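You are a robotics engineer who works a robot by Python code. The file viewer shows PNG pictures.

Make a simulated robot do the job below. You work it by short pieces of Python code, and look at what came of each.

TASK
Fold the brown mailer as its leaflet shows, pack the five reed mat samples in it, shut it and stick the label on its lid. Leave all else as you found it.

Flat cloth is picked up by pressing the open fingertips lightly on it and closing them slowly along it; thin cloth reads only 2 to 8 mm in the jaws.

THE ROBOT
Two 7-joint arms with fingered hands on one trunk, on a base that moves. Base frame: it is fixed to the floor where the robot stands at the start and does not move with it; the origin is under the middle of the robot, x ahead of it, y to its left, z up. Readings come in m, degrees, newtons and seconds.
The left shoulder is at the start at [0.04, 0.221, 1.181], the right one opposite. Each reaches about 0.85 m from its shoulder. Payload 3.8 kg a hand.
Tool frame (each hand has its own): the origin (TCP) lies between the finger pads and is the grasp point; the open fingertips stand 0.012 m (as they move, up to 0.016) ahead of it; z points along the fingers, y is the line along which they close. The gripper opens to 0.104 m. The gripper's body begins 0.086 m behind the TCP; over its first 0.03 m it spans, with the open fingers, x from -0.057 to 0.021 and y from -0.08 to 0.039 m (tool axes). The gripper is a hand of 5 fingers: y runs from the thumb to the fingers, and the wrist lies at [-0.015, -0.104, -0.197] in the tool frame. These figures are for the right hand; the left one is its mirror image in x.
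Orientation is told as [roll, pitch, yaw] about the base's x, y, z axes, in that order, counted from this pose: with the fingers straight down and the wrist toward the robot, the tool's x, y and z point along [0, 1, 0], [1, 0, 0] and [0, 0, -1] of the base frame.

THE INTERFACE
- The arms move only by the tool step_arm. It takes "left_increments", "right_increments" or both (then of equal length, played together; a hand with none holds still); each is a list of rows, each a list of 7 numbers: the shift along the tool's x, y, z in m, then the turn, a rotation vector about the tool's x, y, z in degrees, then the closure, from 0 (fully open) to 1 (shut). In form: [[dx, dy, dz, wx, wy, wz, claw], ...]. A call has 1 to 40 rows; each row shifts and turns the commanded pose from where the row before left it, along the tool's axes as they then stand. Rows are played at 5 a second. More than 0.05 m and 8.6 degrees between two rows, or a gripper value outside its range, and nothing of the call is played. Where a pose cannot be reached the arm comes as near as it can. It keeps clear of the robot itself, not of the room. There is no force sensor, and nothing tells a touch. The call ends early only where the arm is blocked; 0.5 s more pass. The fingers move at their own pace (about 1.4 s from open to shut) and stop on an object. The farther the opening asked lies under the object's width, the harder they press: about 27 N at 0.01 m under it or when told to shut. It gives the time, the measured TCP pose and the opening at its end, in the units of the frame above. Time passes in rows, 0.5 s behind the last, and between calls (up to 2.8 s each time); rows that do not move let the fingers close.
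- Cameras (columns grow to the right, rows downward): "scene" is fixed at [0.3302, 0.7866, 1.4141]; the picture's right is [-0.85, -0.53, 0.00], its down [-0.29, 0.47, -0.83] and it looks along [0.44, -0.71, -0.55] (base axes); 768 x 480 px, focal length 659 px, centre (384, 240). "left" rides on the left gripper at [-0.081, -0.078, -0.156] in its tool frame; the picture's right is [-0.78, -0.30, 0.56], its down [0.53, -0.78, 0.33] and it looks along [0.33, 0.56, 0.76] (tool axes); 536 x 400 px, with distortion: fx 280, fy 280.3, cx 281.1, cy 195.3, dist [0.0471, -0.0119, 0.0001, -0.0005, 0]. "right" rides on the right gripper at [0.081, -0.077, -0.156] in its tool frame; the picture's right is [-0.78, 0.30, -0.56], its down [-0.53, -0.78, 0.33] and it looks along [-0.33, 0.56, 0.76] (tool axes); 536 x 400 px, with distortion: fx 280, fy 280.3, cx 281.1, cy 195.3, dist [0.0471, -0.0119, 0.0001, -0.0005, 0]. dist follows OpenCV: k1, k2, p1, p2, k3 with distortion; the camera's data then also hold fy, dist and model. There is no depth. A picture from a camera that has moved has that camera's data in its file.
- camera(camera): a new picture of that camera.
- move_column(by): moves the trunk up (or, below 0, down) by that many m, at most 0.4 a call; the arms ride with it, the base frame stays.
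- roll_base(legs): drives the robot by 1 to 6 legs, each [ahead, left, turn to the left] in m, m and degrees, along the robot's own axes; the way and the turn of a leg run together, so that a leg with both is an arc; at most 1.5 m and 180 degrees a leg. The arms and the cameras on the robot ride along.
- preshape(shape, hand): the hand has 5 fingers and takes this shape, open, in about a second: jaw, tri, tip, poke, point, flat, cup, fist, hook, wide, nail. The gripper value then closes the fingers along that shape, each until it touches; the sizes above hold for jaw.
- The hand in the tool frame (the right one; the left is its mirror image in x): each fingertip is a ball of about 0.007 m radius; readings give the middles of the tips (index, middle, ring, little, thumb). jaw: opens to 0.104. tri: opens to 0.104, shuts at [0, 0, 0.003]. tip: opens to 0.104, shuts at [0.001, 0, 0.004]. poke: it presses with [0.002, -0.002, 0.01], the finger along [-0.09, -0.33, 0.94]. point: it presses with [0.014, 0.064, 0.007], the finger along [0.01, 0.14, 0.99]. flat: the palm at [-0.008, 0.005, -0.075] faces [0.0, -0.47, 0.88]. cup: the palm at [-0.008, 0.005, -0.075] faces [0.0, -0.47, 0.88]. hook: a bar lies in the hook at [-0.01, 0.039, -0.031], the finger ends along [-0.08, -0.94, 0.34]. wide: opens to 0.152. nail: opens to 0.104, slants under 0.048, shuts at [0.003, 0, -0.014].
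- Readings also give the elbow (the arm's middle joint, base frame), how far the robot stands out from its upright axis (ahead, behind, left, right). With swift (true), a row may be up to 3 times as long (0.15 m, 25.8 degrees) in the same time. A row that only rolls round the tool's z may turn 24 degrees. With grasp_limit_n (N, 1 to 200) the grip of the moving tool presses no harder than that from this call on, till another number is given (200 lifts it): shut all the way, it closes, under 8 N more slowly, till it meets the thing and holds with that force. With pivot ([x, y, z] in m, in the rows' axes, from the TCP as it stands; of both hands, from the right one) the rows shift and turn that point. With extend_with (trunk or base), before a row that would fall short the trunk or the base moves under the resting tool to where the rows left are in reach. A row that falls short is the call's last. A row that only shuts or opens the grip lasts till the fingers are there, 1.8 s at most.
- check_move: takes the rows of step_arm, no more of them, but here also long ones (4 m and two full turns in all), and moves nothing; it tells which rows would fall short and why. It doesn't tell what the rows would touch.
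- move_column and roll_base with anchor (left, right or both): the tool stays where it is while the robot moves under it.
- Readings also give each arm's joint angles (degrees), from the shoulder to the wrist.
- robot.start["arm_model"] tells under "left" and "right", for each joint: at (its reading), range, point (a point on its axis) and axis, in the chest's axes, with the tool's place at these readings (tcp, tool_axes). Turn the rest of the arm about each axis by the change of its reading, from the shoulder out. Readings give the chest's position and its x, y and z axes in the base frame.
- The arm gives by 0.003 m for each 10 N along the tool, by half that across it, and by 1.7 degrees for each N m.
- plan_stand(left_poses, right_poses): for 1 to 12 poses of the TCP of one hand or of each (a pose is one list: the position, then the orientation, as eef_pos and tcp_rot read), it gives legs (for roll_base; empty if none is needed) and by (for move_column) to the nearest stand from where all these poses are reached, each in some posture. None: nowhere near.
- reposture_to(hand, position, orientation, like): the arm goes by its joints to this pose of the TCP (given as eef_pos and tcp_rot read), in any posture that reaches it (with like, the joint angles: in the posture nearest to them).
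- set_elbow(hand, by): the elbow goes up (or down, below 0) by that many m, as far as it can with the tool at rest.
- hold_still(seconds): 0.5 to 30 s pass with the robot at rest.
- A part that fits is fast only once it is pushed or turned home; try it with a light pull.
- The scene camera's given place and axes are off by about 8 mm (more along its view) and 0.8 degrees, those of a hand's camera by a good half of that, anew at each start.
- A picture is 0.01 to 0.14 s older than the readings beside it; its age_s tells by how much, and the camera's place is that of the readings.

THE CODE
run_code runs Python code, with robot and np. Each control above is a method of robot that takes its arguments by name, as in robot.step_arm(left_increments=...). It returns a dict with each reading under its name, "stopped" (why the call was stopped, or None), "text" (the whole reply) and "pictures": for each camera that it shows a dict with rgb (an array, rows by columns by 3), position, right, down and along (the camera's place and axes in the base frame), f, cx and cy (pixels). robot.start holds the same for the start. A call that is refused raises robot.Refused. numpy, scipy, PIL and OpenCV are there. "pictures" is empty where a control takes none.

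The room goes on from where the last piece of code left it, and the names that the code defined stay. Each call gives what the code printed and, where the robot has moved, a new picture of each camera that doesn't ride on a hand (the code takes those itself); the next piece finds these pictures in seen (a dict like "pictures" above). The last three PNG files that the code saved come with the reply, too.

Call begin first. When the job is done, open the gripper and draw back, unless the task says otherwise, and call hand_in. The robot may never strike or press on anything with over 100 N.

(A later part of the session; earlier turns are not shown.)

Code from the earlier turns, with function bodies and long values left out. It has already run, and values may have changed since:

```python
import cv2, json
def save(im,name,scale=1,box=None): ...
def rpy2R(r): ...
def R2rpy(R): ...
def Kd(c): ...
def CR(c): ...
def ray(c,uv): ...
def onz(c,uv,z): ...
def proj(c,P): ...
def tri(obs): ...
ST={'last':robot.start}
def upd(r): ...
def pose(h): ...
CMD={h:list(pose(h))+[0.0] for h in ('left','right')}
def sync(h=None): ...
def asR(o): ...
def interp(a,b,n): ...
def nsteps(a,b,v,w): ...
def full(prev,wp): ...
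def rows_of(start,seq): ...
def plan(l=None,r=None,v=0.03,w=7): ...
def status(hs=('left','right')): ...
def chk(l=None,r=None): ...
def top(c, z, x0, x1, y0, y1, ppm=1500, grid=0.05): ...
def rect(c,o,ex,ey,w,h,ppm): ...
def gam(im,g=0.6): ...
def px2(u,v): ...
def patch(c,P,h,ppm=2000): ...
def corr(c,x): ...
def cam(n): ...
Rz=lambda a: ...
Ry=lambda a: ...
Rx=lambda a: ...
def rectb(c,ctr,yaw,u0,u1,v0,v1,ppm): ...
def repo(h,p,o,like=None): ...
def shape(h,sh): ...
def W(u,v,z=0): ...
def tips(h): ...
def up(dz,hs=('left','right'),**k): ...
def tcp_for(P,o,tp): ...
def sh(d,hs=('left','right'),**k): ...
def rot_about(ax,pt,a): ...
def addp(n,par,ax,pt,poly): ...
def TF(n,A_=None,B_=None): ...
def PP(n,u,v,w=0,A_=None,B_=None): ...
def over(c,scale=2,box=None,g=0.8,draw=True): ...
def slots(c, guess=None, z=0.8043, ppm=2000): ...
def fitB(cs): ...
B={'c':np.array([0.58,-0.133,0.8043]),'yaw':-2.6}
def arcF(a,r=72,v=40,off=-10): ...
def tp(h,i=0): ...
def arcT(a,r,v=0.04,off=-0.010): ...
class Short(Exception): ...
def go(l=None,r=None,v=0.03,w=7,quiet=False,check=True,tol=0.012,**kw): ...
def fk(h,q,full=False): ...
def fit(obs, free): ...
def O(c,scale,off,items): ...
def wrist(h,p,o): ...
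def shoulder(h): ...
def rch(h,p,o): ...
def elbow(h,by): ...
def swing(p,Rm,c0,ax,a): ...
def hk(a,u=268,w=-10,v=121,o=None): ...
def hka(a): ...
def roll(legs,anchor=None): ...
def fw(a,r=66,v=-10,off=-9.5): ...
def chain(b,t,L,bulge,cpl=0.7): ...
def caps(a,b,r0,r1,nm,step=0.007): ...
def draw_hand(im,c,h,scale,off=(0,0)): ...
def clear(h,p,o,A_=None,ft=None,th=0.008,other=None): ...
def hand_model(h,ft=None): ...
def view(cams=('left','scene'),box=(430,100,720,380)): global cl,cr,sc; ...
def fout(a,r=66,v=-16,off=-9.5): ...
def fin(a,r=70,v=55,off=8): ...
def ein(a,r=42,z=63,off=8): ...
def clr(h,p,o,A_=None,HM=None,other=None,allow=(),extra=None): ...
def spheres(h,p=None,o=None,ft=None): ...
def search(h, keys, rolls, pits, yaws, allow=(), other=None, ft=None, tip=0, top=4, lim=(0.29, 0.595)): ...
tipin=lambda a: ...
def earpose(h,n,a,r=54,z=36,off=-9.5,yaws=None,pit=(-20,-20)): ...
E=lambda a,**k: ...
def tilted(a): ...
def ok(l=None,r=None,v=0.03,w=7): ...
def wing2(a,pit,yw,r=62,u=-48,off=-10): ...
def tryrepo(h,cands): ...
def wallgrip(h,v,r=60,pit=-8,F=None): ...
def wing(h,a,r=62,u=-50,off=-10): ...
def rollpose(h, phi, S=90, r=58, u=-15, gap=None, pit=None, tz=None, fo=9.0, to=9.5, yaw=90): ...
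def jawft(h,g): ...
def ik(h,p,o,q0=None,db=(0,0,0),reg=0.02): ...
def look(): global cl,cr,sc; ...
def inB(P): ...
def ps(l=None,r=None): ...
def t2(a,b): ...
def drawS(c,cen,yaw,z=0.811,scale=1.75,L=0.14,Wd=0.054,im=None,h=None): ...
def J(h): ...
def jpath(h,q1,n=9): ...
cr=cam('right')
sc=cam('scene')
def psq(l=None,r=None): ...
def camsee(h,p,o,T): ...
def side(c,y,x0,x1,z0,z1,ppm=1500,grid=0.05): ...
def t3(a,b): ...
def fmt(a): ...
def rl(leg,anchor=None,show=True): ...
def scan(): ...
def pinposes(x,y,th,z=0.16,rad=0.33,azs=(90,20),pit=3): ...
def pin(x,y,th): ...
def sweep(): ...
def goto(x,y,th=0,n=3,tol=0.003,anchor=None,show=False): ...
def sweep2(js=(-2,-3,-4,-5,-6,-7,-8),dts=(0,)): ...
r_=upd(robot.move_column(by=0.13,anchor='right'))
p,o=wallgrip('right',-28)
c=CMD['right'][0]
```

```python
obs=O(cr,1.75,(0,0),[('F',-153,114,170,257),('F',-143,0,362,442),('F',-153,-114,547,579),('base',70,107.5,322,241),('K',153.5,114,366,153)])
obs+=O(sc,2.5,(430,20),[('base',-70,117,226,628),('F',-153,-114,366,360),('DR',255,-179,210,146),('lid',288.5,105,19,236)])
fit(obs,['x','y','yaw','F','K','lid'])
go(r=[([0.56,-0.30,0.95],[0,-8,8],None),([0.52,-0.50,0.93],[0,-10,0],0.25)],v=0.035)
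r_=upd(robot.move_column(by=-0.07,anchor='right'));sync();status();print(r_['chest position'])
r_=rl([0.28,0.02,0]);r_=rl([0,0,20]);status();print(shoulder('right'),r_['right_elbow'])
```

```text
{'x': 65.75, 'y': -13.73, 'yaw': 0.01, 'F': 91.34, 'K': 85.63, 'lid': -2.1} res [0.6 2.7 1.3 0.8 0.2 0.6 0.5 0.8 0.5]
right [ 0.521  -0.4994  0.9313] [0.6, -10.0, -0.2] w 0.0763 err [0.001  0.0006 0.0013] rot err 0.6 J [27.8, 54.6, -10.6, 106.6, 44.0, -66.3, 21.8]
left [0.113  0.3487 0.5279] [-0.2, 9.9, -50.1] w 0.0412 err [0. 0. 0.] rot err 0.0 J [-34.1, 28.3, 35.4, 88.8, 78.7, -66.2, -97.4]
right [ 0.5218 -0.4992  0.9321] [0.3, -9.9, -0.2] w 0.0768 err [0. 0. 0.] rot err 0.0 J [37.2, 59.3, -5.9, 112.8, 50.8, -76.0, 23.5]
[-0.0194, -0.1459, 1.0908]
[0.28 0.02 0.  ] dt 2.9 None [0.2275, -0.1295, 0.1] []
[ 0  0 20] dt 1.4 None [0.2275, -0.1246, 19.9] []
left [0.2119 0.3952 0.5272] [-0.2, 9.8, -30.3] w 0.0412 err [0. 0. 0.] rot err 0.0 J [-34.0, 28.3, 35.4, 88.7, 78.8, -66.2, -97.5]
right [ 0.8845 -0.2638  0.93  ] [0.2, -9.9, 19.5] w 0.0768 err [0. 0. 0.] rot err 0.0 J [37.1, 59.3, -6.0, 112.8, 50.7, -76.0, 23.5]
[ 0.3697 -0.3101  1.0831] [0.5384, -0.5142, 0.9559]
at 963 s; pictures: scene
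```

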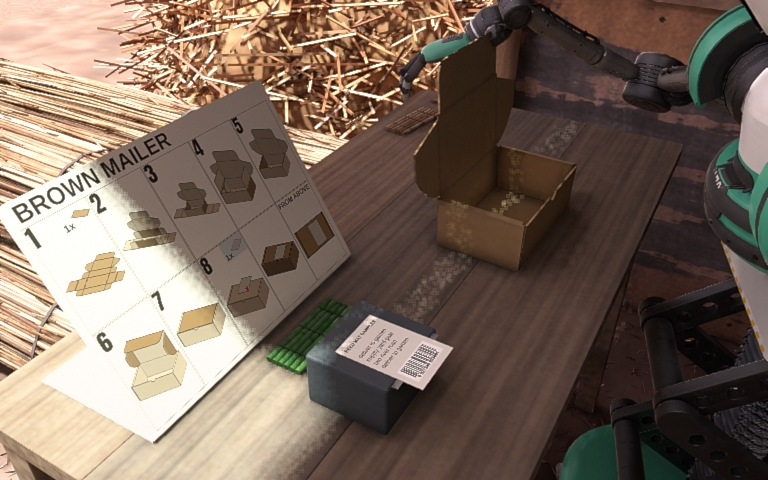

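```python
print(clear('right',*pose('right'),th=0.06))
s_old=sc
go(r=[([0.89,-0.40,0.93],[0,-8,5],None)],v=0.02)
sc=cam('scene')
d=np.abs(sc['rgb'].astype(int)-s_old['rgb'].astype(int)).sum(-1).clip(0,255).astype(np.uint8)
save(np.hstack([over(sc,2.5,(390,10,620,290)),np.repeat(cv2.resize(d[10:290,390:620],None,fx=2.5,fy=2.5)[...,None],3,-1)]),'s.png')
```

```text
cam/tuck:-19 cam/lid:35 cam/DR:44 wrist/tuck:44 wrist/DR:53
right [ 0.8927 -0.3995  0.931 ] [0.0, -7.7, 4.8] w 0.0768 err [0.0027 0.0005 0.001 ] rot err 0.4 J [16.9, 64.5, 18.0, 108.4, 52.4, -76.7, 22.8]
at 966 s; pictures: scene, s.png
```

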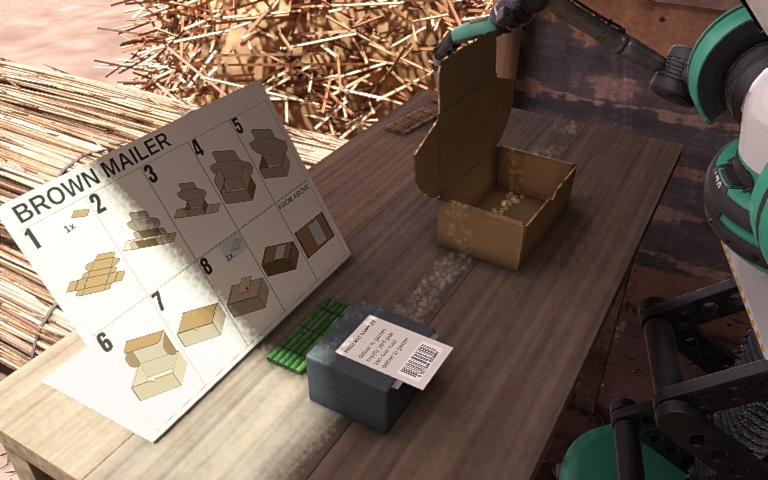

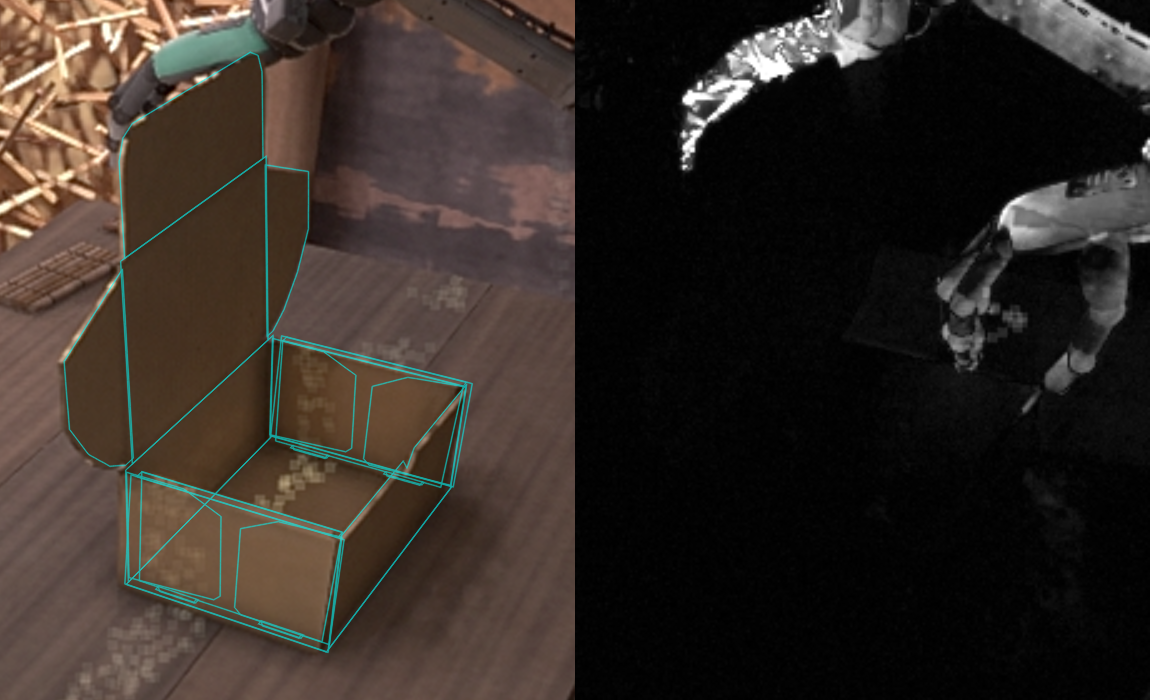

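```python
shape('right','tri')
SA=np.array([1.005,-0.419]);ya=-6
go(r=[([1.003,-0.418,0.86],[0,0,ya],0.25)],v=0.03)
print(np.array(ST['last']['right_fingertips']),ST['last']['right_elbow'])
cr=cam('right');save(drawS(cr,SA,ya,h='right'),'r.png')
save(top(cr,0.8085,0.93,1.08,-0.52,-0.32,4000,0.01),'t.png')
```

```text
right [ 1.0034 -0.4178  0.8605] [0.3, 0.4, -5.9] w 0.0811 err [0.0004 0.0002 0.0005] rot err 0.5 J [56.6, 52.4, -16.5, 70.1, 40.1, -74.1, 18.9]
[[ 0.0075  0.0463  0.0042]
 [-0.0093  0.0465  0.0036]
 [-0.0244 -0.0074 -0.0545]
 [-0.0356 -0.0083 -0.0619]
 [-0.0003 -0.0486  0.0026]] [0.5876, -0.4726, 0.9684]
at 968 s; pictures: scene, r.png, t.png
```

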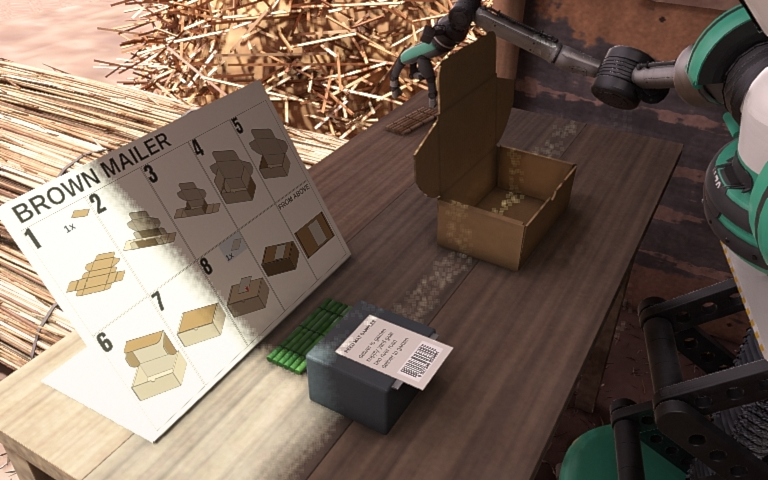

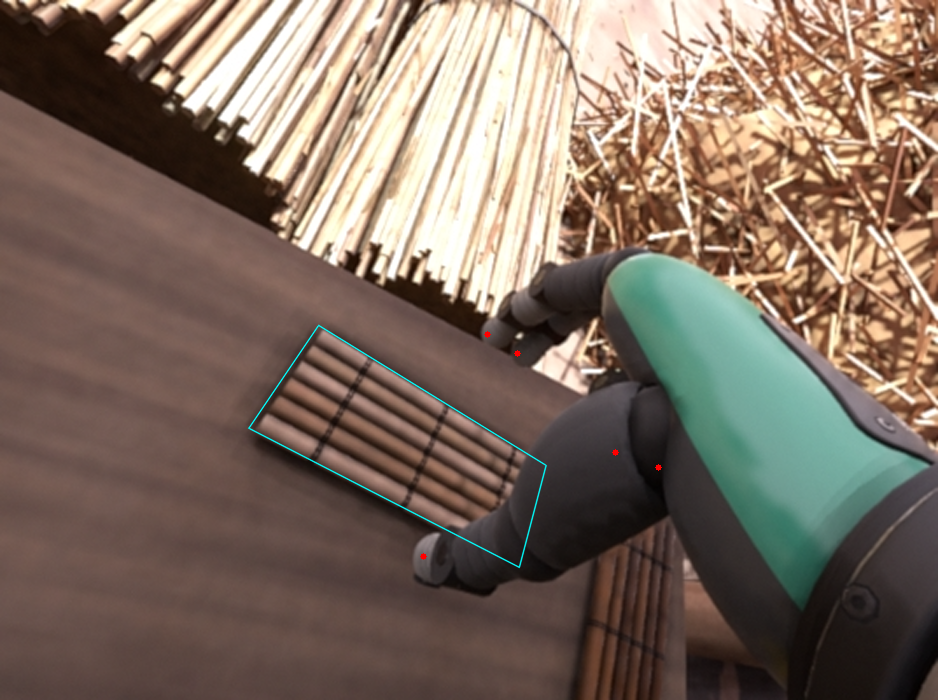

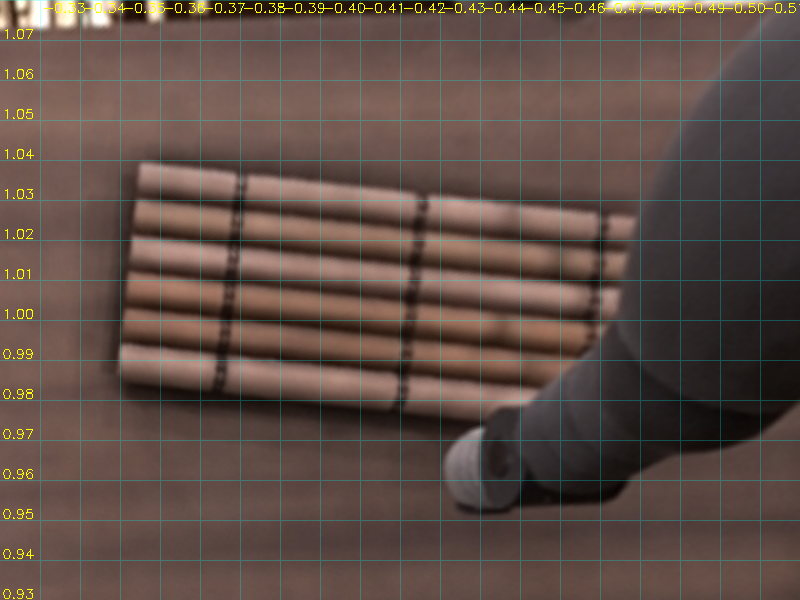

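```python
SA=np.array([1.004,-0.4235]);ya=-6.3
o=[0,-1,ya];pg=np.array([SA[0],SA[1]+0.001,0.82])
go(r=[(pg,o,0.33)],v=0.01)
for z in np.arange(0.816,0.8085,-0.0015):
    go(r=[([pg[0],pg[1],z],None,None)],quiet=True);t=tips('right');print(round(z,4),(pose('right')[0]-CMD['right'][0]).round(4),t[[0,1,4],2].round(4))
```

```text
right [ 1.0046 -0.4229  0.8204] [0.2, -0.8, -6.1] w 0.0726 err [ 0.0006 -0.0004  0.0004] rot err 0.3 J [51.4, 51.8, -15.8, 69.5, 39.3, -68.0, 19.9]
0.816 [0.0007 0.0016 0.0015] [0.8147 0.8144 0.8127]
0.8145 [0.0012 0.0006 0.0013] [0.8129 0.8127 0.811 ]
0.813 [0.001  0.0009 0.0011] [0.8112 0.811  0.8093]
0.8115 [0.0007 0.0012 0.0008] [0.8094 0.8092 0.8075]
0.81 [0.0008 0.0012 0.0022] [0.8094 0.8091 0.8074]
at 972 s; pictures: scene
```

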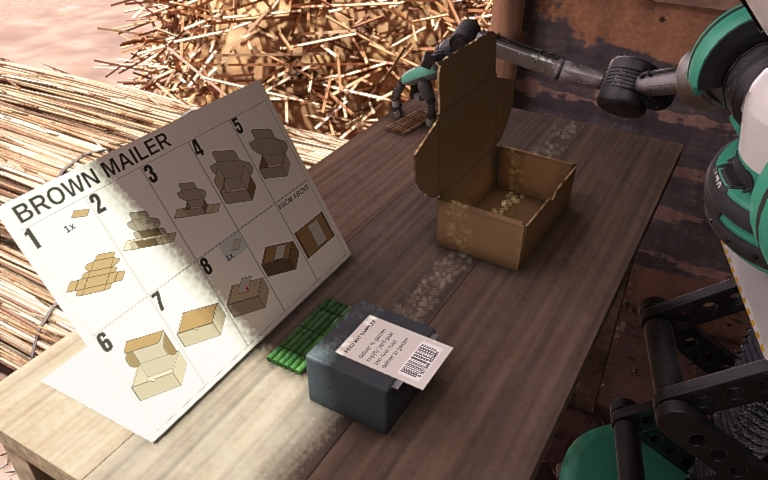

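```python
def gs(h='right'):
    f=np.array(ST['last'][h+'_fingertips']);print('w %.4f'%ST['last'][h+'_grip_width'],'tips',(f[[0,1,4]]*1000).round(1).tolist(),'z',tips(h)[[0,1,4],2].round(4),'t',ST['last']['time_s'])
go(r=[([pg[0],pg[1],0.8105],[0,0.2,ya],None)]);gs()
go(r=[(None,None,1.0)],grasp_limit_n=8);gs()
upd(robot.hold_still(seconds=1.0));gs()
g0=cam('right')
go(r=[([pg[0],pg[1],0.814],None,None)]);gs()
go(r=[([0.88,-0.43,0.815],[0,0.2,0],None)],v=0.012);gs()
go(r=[([0.88,-0.43,0.825],None,None)],v=0.005);gs()
g1=cam('right')
for i in range(3): upd(robot.hold_still(seconds=4));gs()
g2=cam('right')
save(np.hstack([cv2.resize(gam(g['rgb'],0.7)[140:330,140:350],None,fx=3,fy=3,interpolation=cv2.INTER_CUBIC) for g in (g0,g1,g2)]),'r.png')
```

```text
right [ 1.0045 -0.4212  0.8122] [0.0, 0.4, -6.2] w 0.069 err [0.0005 0.0013 0.0017] rot err 0.2 J [52.0, 51.1, -16.3, 67.8, 39.2, -68.2, 19.2]
w 0.0690 tips [[8.4, 40.8, 3.5], [-9.7, 42.2, 3.7], [-0.6, -43.9, 2.9]] z [0.8084 0.8082 0.8096] t 972.8
right [ 1.0045 -0.4214  0.8122] [0.0, 0.3, -6.2] w 0.0515 err [0.0005 0.0011 0.0017] rot err 0.1 J [51.9, 51.2, -16.3, 67.9, 39.2, -68.1, 19.3]
w 0.0515 tips [[9.2, 31.3, 4.7], [-7.5, 31.5, 3.8], [0.2, -34.6, 2.6]] z [0.8073 0.8082 0.8098] t 974.1
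w 0.0489 tips [[9.2, 31.3, 4.7], [-7.9, 31.4, 4.2], [0.3, -33.0, 3.0]] z [0.8072 0.8077 0.8091] t 975.1
right [ 1.0044 -0.4218  0.8152] [0.2, 0.3, -6.1] w 0.0486 err [0.0004 0.0007 0.0012] rot err 0.3 J [52.2, 51.2, -16.3, 68.0, 39.3, -68.5, 19.2]
w 0.0486 tips [[9.3, 30.7, 3.8], [-7.9, 31.4, 4.2], [0.3, -33.0, 3.0]] z [0.8113 0.8108 0.8124] t 975.8
right [ 0.8791 -0.4296  0.8177] [0.2, 0.3, -0.2] w 0.048 err [-0.0009  0.0004  0.0027] rot err 0.3 J [3.4, 67.5, 14.2, 102.4, 52.4, -65.9, 28.6]
w 0.0480 tips [[8.7, 31.6, 4.8], [-7.9, 31.4, 4.2], [1.8, -34.4, 2.1]] z [0.8128 0.8133 0.8158] t 978.4
right [ 0.8802 -0.4291  0.8269] [0.1, 0.4, -0.2] w 0.0485 err [0.0002 0.0009 0.0019] rot err 0.3 J [3.9, 68.2, 14.9, 102.7, 53.3, -67.2, 28.5]
w 0.0485 tips [[8.3, 33.1, 3.9], [-7.9, 31.4, 4.2], [1.6, -33.0, 3.3]] z [0.8228 0.8225 0.8238] t 979.1
w 0.0486 tips [[7.9, 31.5, 4.8], [-7.9, 31.4, 4.2], [-0.4, -33.5, 1.9]] z [0.8219 0.8225 0.8252] t 983.1
w 0.0490 tips [[7.9, 32.5, 4.4], [-9.0, 30.8, 3.3], [-0.4, -33.5, 1.9]] z [0.8223 0.8234 0.8252] t 987.1
w 0.0490 tips [[7.9, 32.5, 4.4], [-9.0, 30.8, 3.3], [-0.4, -33.5, 1.9]] z [0.8223 0.8234 0.8252] t 991.1
at 991 s; pictures: scene, r.png
```

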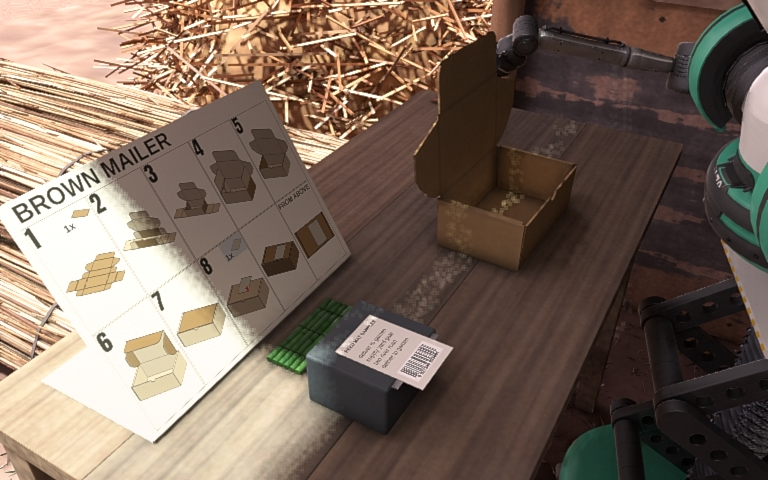

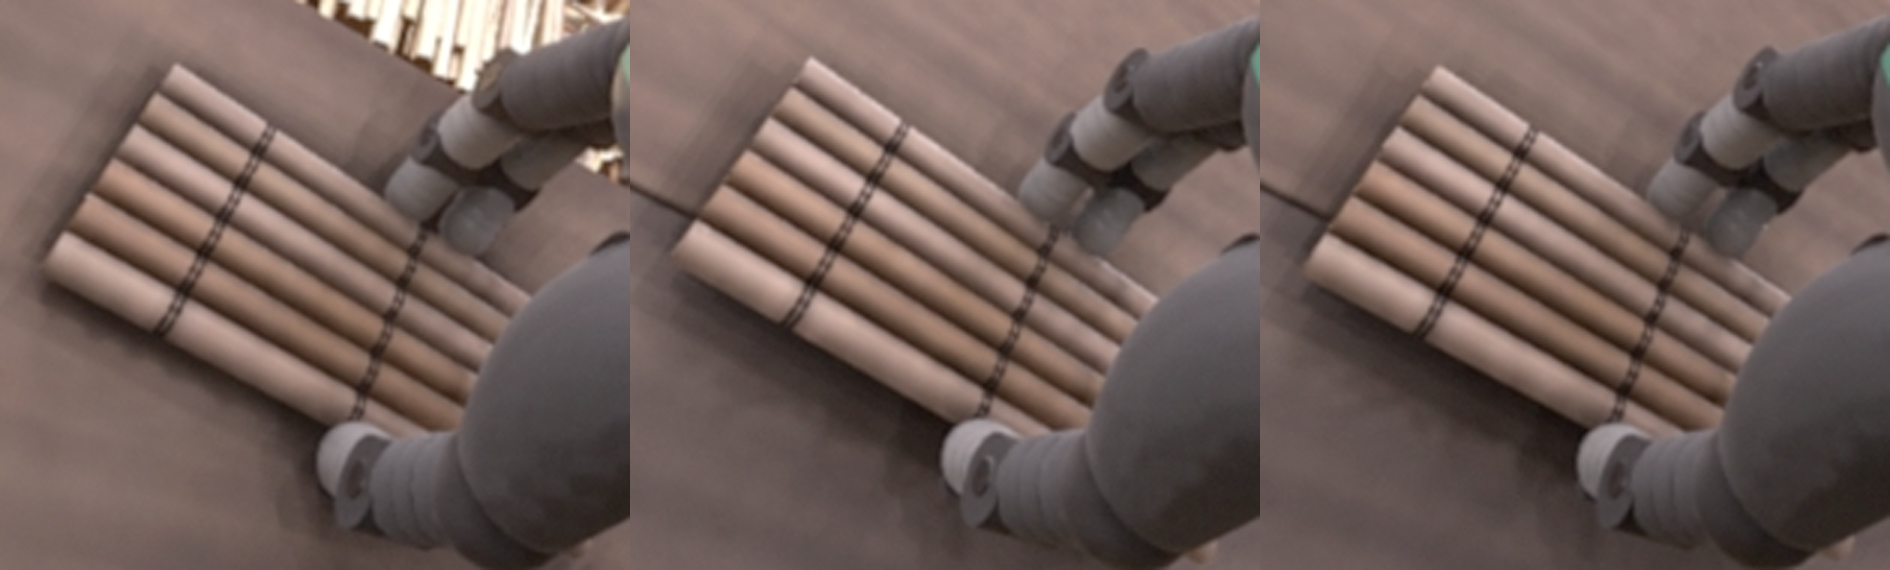

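```python
go(r=[([0.79,-0.44,0.825],None,None)],v=0.015);gs()
x0,y0,t0=ST['last']['robot x, y, heading'];d=Rz(-t0)@[0.12-x0,-0.135-y0,0]
rl([0,0,-t0],anchor='right');x0,y0,t0=ST['last']['robot x, y, heading'];rl([0.12-x0,-0.135-y0,-t0],anchor='right');status();gs()
def boxp(u,v,z): p=W(u/1000,v/1000,0);p[2]=z;return p
for z in (0.91,0.87,0.84,0.815):
    for u in (-8,-2,4):
        print(z,u,clear('right',boxp(u,0,z),[0,0.3,B['yaw']],th=0.015))
```

```text
right [ 0.7891 -0.4401  0.8278] [0.2, 0.3, -0.2] w 0.049 err [-0.0009 -0.0001  0.0028] rot err 0.3 J [-17.3, 51.1, 40.4, 122.1, 48.3, -76.2, 23.5]
w 0.0490 tips [[7.9, 32.5, 4.4], [-9.0, 30.8, 3.3], [-0.4, -33.5, 1.9]] z [0.8233 0.8243 0.8261] t 993.0
[  0.    0.  -19.9] dt 3.5 None [0.2234, -0.1293, 0.1] []
[-0.103 -0.006 -0.1  ] dt 2.9 None [0.1193, -0.1329, -0.1] []
left [0.2879 0.363  0.5273] [-0.2, 10.0, -50.4] w 0.0412 err [0. 0. 0.] rot err 0.0 J [-34.0, 28.3, 35.3, 88.6, 78.7, -66.2, -97.5]
right [ 0.7914 -0.4387  0.8265] [0.1, 0.2, -0.1] w 0.0487 err [0. 0. 0.] rot err 0.0 J [57.5, 39.3, -29.1, 82.6, 40.0, -73.9, 17.8]
w 0.0487 tips [[7.8, 32.4, 3.8], [-9.3, 30.3, 2.9], [-0.4, -33.5, 1.9]] z [0.8226 0.8235 0.8247] t 999.4
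0.91 -8 
0.91 -2 
0.91 4 
0.87 -8 thumb2/F:11 thumb3/F:11
0.87 -2 
0.87 4 
0.84 -8 thumb1/F:8 thumb2/F:9 thumb3/F:11
0.84 -2 thumb1/F:13
0.84 4 middle1/K:12 middle2/K:12 middle1/lid:14 middle2/lid:14
0.815 -8 index3/base:0 middle3/base:1 thumb3/base:1 index3/table:2 middle3/table:3 thumb3/table:4 thumb1/F:6
0.815 -2 index3/base:0 middle3/base:1 thumb3/base:1 index3/table:2 middle3/table:3 thumb3/table:4 thumb1/F:12
0.815 4 index3/base:0 middle3/base:1 thumb3/base:1 index3/table:2 middle3/table:3 thumb3/table:4 middle1/K:10
at 999 s; pictures: scene
```

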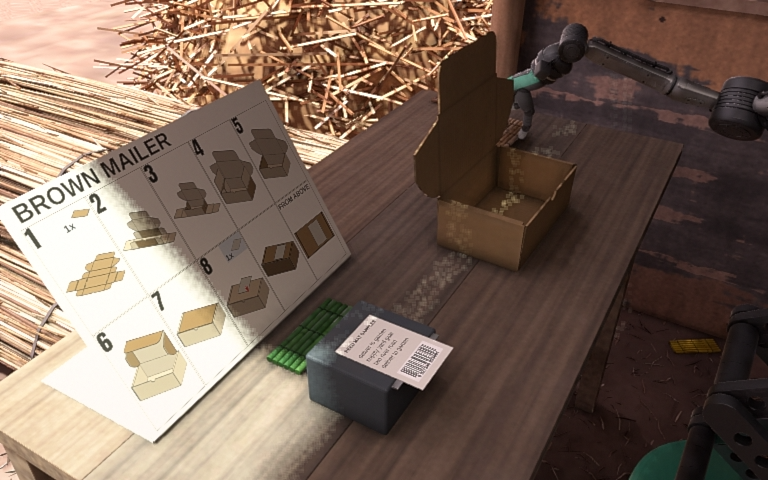

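```python
ob=[0,0.3,B['yaw']]
go(r=[([0.655,-0.42,0.828],ob,None)],v=0.015);gs()
go(r=[([0.65,-0.36,0.918],None,None),(boxp(-6,0,0.918),None,None),(boxp(1,0,0.86),None,None)],v=0.018);gs()
look()
```

```text
right [ 0.6542 -0.4207  0.8298] [0.1, 0.2, -0.1] w 0.0488 err [-0.0008 -0.0007  0.0018] rot err 0.2 J [32.0, 56.8, -17.6, 118.6, 43.4, -77.8, 34.1]
w 0.0488 tips [[7.8, 32.4, 3.8], [-9.3, 30.3, 2.9], [-0.4, -33.5, 1.9]] z [0.8259 0.8268 0.828 ] t 1002.5
right [ 0.657  -0.1377  0.8605] [0.0, 0.2, -0.1] w 0.0488 err [-0.0015 -0.0004  0.0005] rot err 0.1 J [63.1, 17.7, -53.5, 108.2, 22.0, -101.5, 57.2]
w 0.0488 tips [[7.8, 32.4, 3.8], [-9.3, 30.3, 2.9], [-0.4, -33.5, 1.9]] z [0.8566 0.8575 0.8587] t 1007.7
at 1008 s; pictures: scene, l.png, r.png, s.png
```

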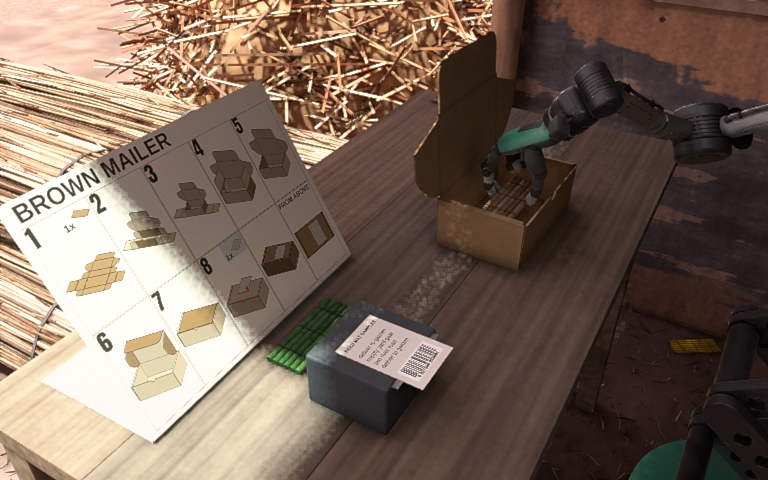

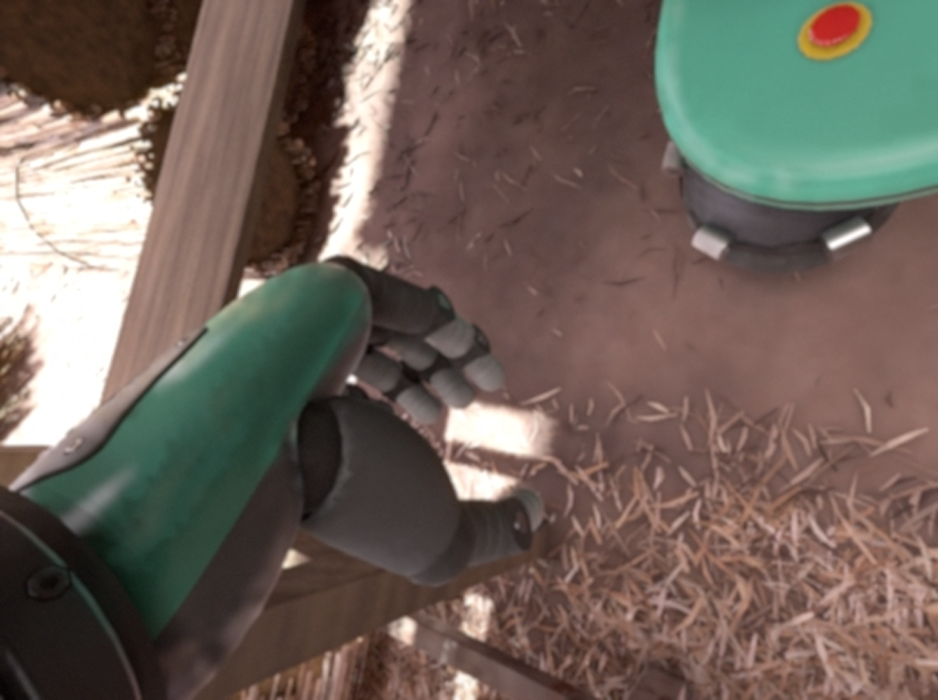

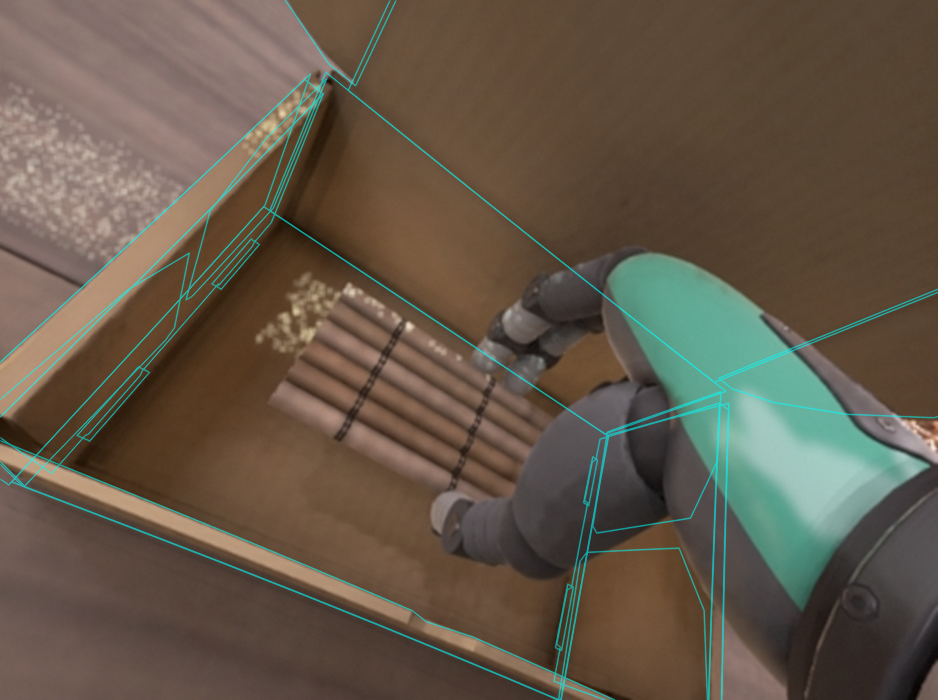

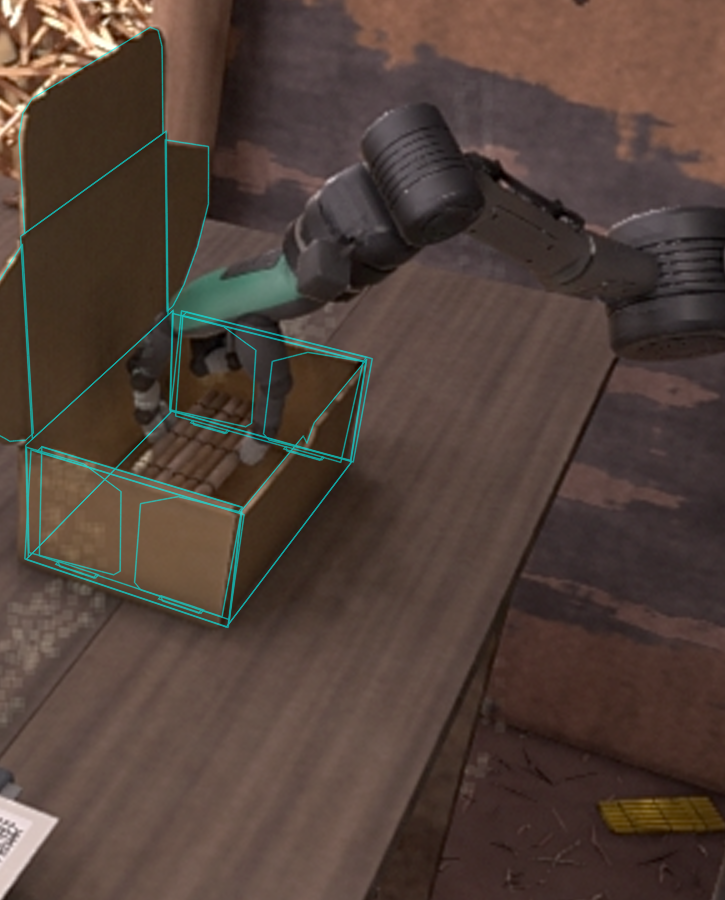

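```python
go(r=[(boxp(3,0,0.8155),None,None)],v=0.008);gs()
go(r=[(None,None,0.40)]);gs()
go(r=[(boxp(1,0,0.86),None,None),(boxp(-6,0,0.92),None,None)],v=0.015)
cr=cam('right');save(over(cr,1.75),'r.png')
go(r=[([0.65,-0.40,0.92],None,None),([0.74,-0.48,0.90],None,None)],v=0.03)
for o in ([-20,0,84.5],[-30,0,84.5],[-20,0,65],[-10,0,60],[0,0,50],[0,0,84.5]):
    p=[0.915,-0.56,0.813];w_=wrist('right',p,o);print(o,w_.round(3),[round(float(np.linalg.norm(w_-s)),3) for s in ([0.37,-0.31,1.083],[0.41,-0.35,1.083],[0.33,-0.36,1.083])])
```

```text
right [ 0.6589 -0.1372  0.8153] [0.1, 0.2, -0.3] w 0.0488 err [-0.0016  0.0001 -0.0002] rot err 0.3 J [59.0, 19.0, -55.7, 106.5, 18.8, -95.9, 58.0]
w 0.0488 tips [[7.8, 32.4, 3.8], [-9.3, 30.3, 2.9], [-0.4, -33.5, 1.9]] z [0.8114 0.8123 0.8135] t 1009.3
right [ 0.6595 -0.1376  0.8159] [0.1, 0.2, -0.2] w 0.0623 err [-0.001  -0.0003  0.0004] rot err 0.3 J [59.0, 18.9, -55.7, 106.5, 18.7, -95.9, 58.0]
w 0.0623 tips [[8.2, 37.8, 4.3], [-8.8, 37.6, 4.4], [0.7, -38.6, 3.1]] z [0.8115 0.8114 0.8129] t 1010.8
right [ 0.6495 -0.1379  0.9212] [0.2, 0.1, -0.2] w 0.0623 err [-0.002  -0.0006  0.0012] rot err 0.4 J [68.7, 15.1, -49.8, 109.6, 25.9, -109.2, 56.1]
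right [ 0.7373 -0.4817  0.9006] [0.2, 0.3, 0.0] w 0.0625 err [-0.0027 -0.0017  0.0006] rot err 0.2 J [54.5, 49.4, -20.1, 95.1, 48.4, -83.4, 17.1]
[-20, 0, 84.5] [ 0.852 -0.659  1.004] [0.6, 0.545, 0.607]
[-30, 0, 84.5] [ 0.82  -0.656  0.991] [0.575, 0.519, 0.579]
[-20, 0, 65] [ 0.822 -0.632  1.004] [0.561, 0.506, 0.568]
[-10, 0, 60] [ 0.846 -0.641  1.01 ] [0.584, 0.529, 0.592]
[0, 0, 50] [ 0.859 -0.65   1.01 ] [0.6, 0.545, 0.608]
[0, 0, 84.5] [ 0.92  -0.665  1.01 ] [0.659, 0.604, 0.668]
at 1016 s; pictures: scene, r.png
```

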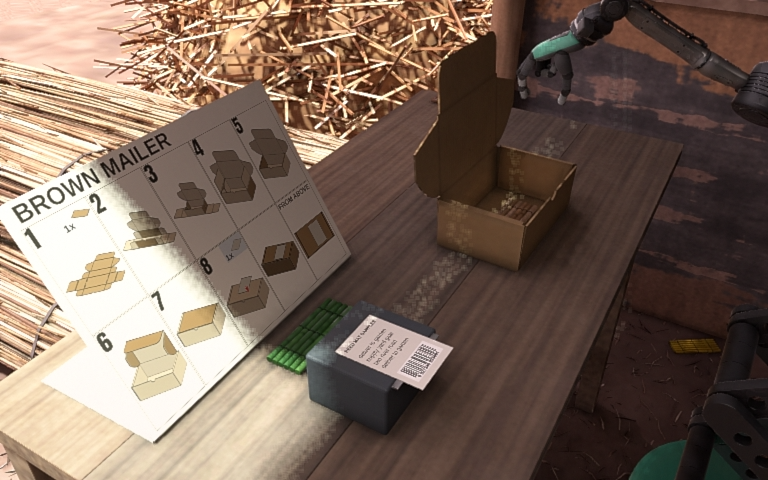

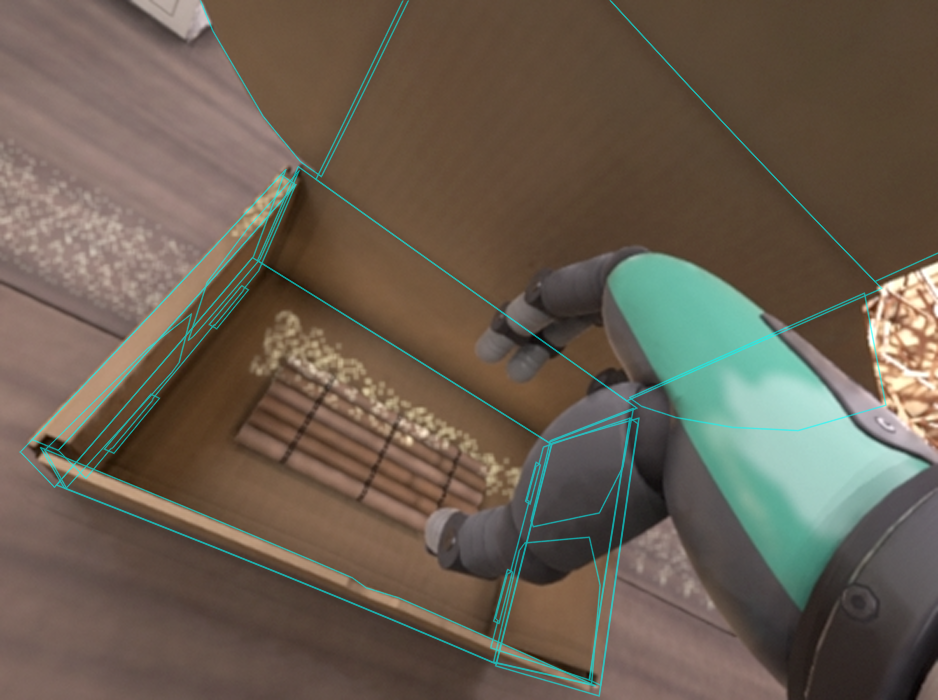

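```python
go(r=[([0.80,-0.52,0.88],[0,0,-5],None)],v=0.03)
x0,y0,t0=ST['last']['robot x, y, heading'];rl([0.228-x0,-0.128-y0,-t0],anchor='right');rl([0,0,20],anchor='right')
shape('right','wide')
SB=np.array([0.957,-0.564]);yb=-5.5
go(r=[([0.955,-0.558,0.86],[0,0,yb],0.0)],v=0.03)
print(np.array(ST['last']['right_fingertips']),ST['last']['right_elbow'])
cr=cam('right');save(drawS(cr,SB,yb+90,h='right'),'r.png')
save(top(cr,0.8085,0.86,1.08,-0.64,-0.48,4000,0.01),'t.png')
```

```text
right [ 0.798  -0.5211  0.88  ] [0.0, 0.2, -5.2] w 0.0625 err [-0.002  -0.0011  0.    ] rot err 0.3 J [63.2, 42.9, -24.1, 75.7, 42.9, -77.5, 11.9]
[0.109 0.005 0.1  ] dt 2.9 None [0.2306, -0.131, 0.0] []
[ 0  0 20] dt 3.4 None [0.2291, -0.123, 20.5] []
right [ 0.9543 -0.5585  0.8576] [0.1, -0.2, -5.4] w 0.1511 err [-0.0007 -0.0005 -0.0024] rot err 0.2 J [30.6, 69.9, 1.6, 71.6, 59.9, -65.6, 8.0]
[[ 0.0063  0.0816 -0.0141]
 [-0.0115  0.0833 -0.013 ]
 [-0.0269  0.0828 -0.0173]
 [-0.0461  0.0787 -0.0378]
 [-0.0002 -0.0838 -0.0148]] [0.5221, -0.5473, 0.9965]
at 1026 s; pictures: scene, r.png, t.png
```

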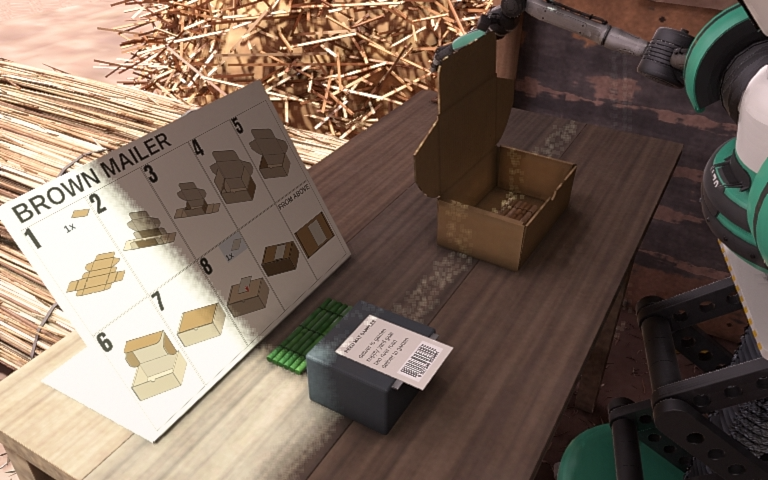

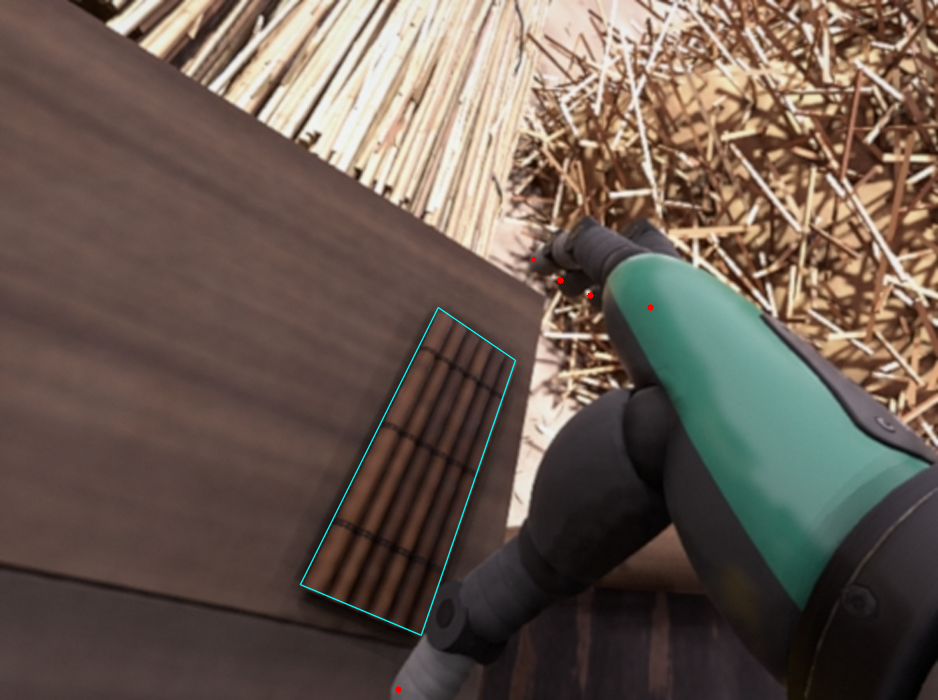

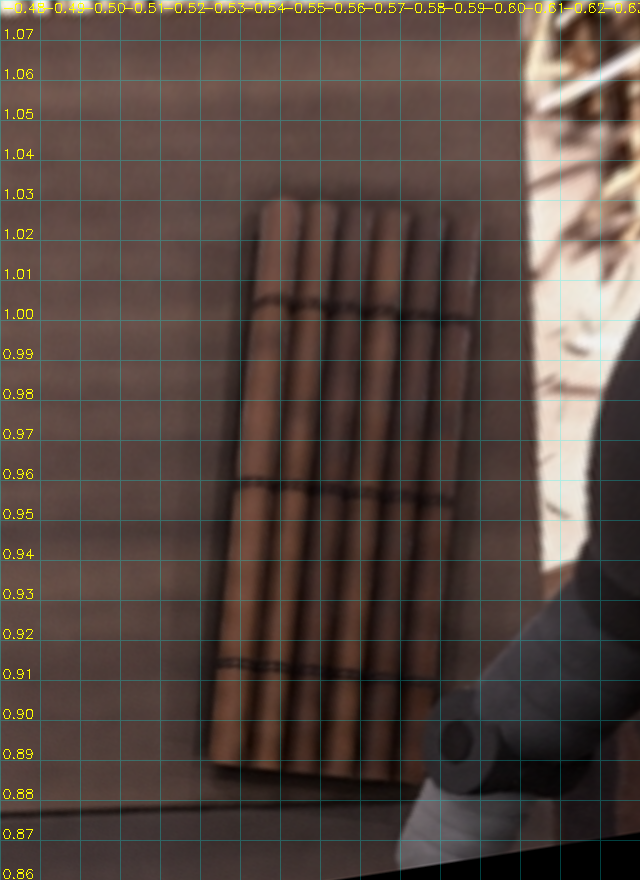

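```python
SB=np.array([0.957,-0.5665]);yb=-5.7
go(r=[([0.9585,-0.5635,0.82],[0,0,yb],0.0)],v=0.01)
e=pose('right')[0]-CMD['right'][0]
go(r=[(np.array([0.958,-0.5635,0.7975])-e,None,None)],v=0.005);gs()
go(r=[(None,None,0.3)],grasp_limit_n=7);upd(robot.hold_still(seconds=1));gs();status(['right'])
cr=cam('right');save(drawS(cr,SB,yb+90,h='right'),'r.png')
```

```text
right [ 0.9565 -0.564   0.8191] [0.1, -0.1, -5.4] w 0.1511 err [-0.002  -0.0005 -0.0009] rot err 0.3 J [29.5, 67.0, 0.6, 68.5, 58.8, -61.4, 6.2]
right [ 0.9586 -0.5631  0.7982] [0.1, -0.2, -5.4] w 0.1511 err [-0.0014 -0.0001 -0.0002] rot err 0.4 J [29.3, 65.3, -0.2, 66.9, 57.9, -59.1, 5.5]
w 0.1511 tips [[6.3, 81.6, -14.1], [-11.5, 83.3, -13.0], [-0.2, -83.8, -14.8]] z [0.8126 0.8115 0.8127] t 1029.3
right [ 0.9615 -0.5626  0.8006] [0.0, -0.9, -5.6] w 0.1365 err [0.0015 0.0004 0.0022] rot err 0.9 J [29.0, 65.5, 0.2, 67.3, 57.8, -58.6, 5.8]
w 0.1365 tips [[5.5, 69.4, -3.7], [-10.6, 71.0, -4.0], [-0.1, -78.9, -11.6]] z [0.8064 0.8067 0.813 ] t 1031.2
right [ 0.9594 -0.5627  0.8021] [0.1, -0.5, -5.4] w 0.1365 err [-0.0006  0.0003  0.0037] rot err 0.6 J [29.5, 65.4, -0.1, 67.0, 57.9, -59.1, 5.5]
at 1031 s; pictures: scene, r.png
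```

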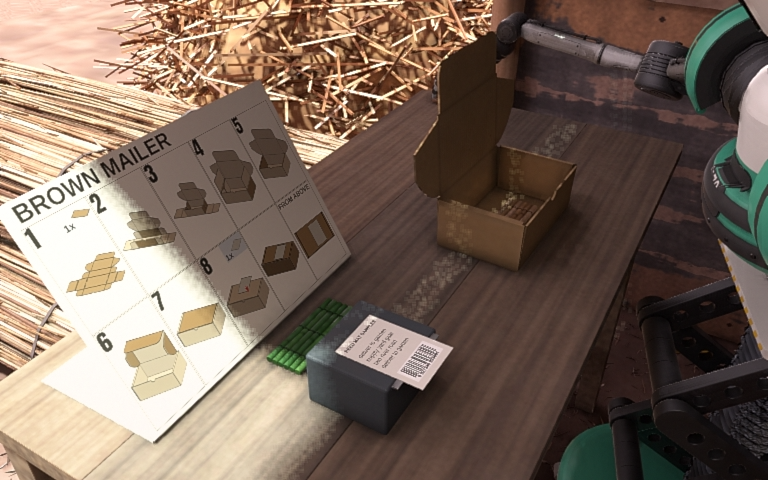

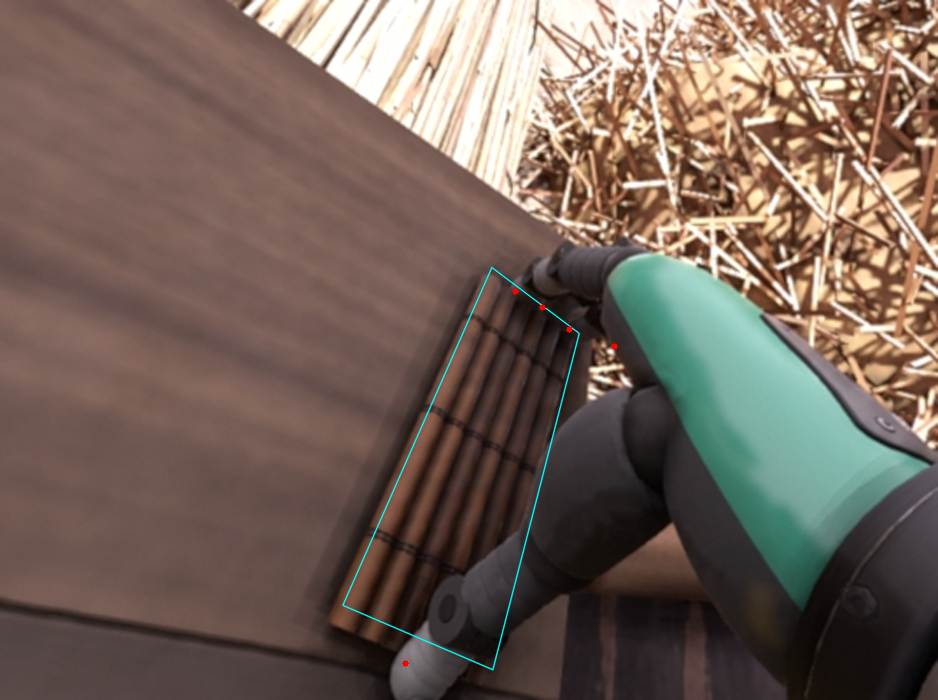

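```python
c=CMD['right'][0]
go(r=[(c+[-0.003,0,0.004],None,0.0)],v=0.004)
go(r=[(c+[-0.006,0,0.002],[0,-2.6,yb],0.0)],v=0.004);gs()
go(r=[(None,None,0.3)],grasp_limit_n=6);upd(robot.hold_still(seconds=1));gs();status(['right'])
cr=cam('right');save(drawS(cr,SB,yb+90,h='right'),'r.png')
```

```text
right [ 0.9561 -0.5632  0.8021] [0.1, -0.1, -5.5] w 0.1418 err [-0.0009 -0.0002 -0.0003] rot err 0.2 J [28.1, 65.9, 0.6, 68.0, 58.2, -59.5, 6.1]
right [ 0.9523 -0.5626  0.8009] [0.2, -2.8, -5.8] w 0.152 err [-0.0017  0.0004  0.0005] rot err 0.3 J [20.6, 67.7, 4.1, 71.8, 59.2, -55.0, 9.2]
w 0.1520 tips [[6.8, 82.7, -14.2], [-10.8, 83.4, -13.1], [-0.4, -83.3, -14.8]] z [0.8191 0.818  0.8116] t 1033.1
right [ 0.9525 -0.563   0.8046] [0.2, -2.9, -5.8] w 0.1334 err [-0.0015  0.      0.0042] rot err 0.4 J [20.7, 67.8, 4.2, 71.8, 59.3, -55.3, 9.2]
w 0.1232 tips [[5.4, 68.1, -3.1], [-11.7, 73.6, -3.3], [0.8, -69.9, -3.4]] z [0.8137 0.8142 0.8053] t 1035.2
right [ 0.9541 -0.5628  0.8063] [0.2, -3.6, -5.9] w 0.1232 err [0.0001 0.0002 0.0059] rot err 1.0 J [20.1, 67.9, 4.8, 72.2, 59.3, -54.8, 9.4]
at 1035 s; pictures: scene, r.png
```

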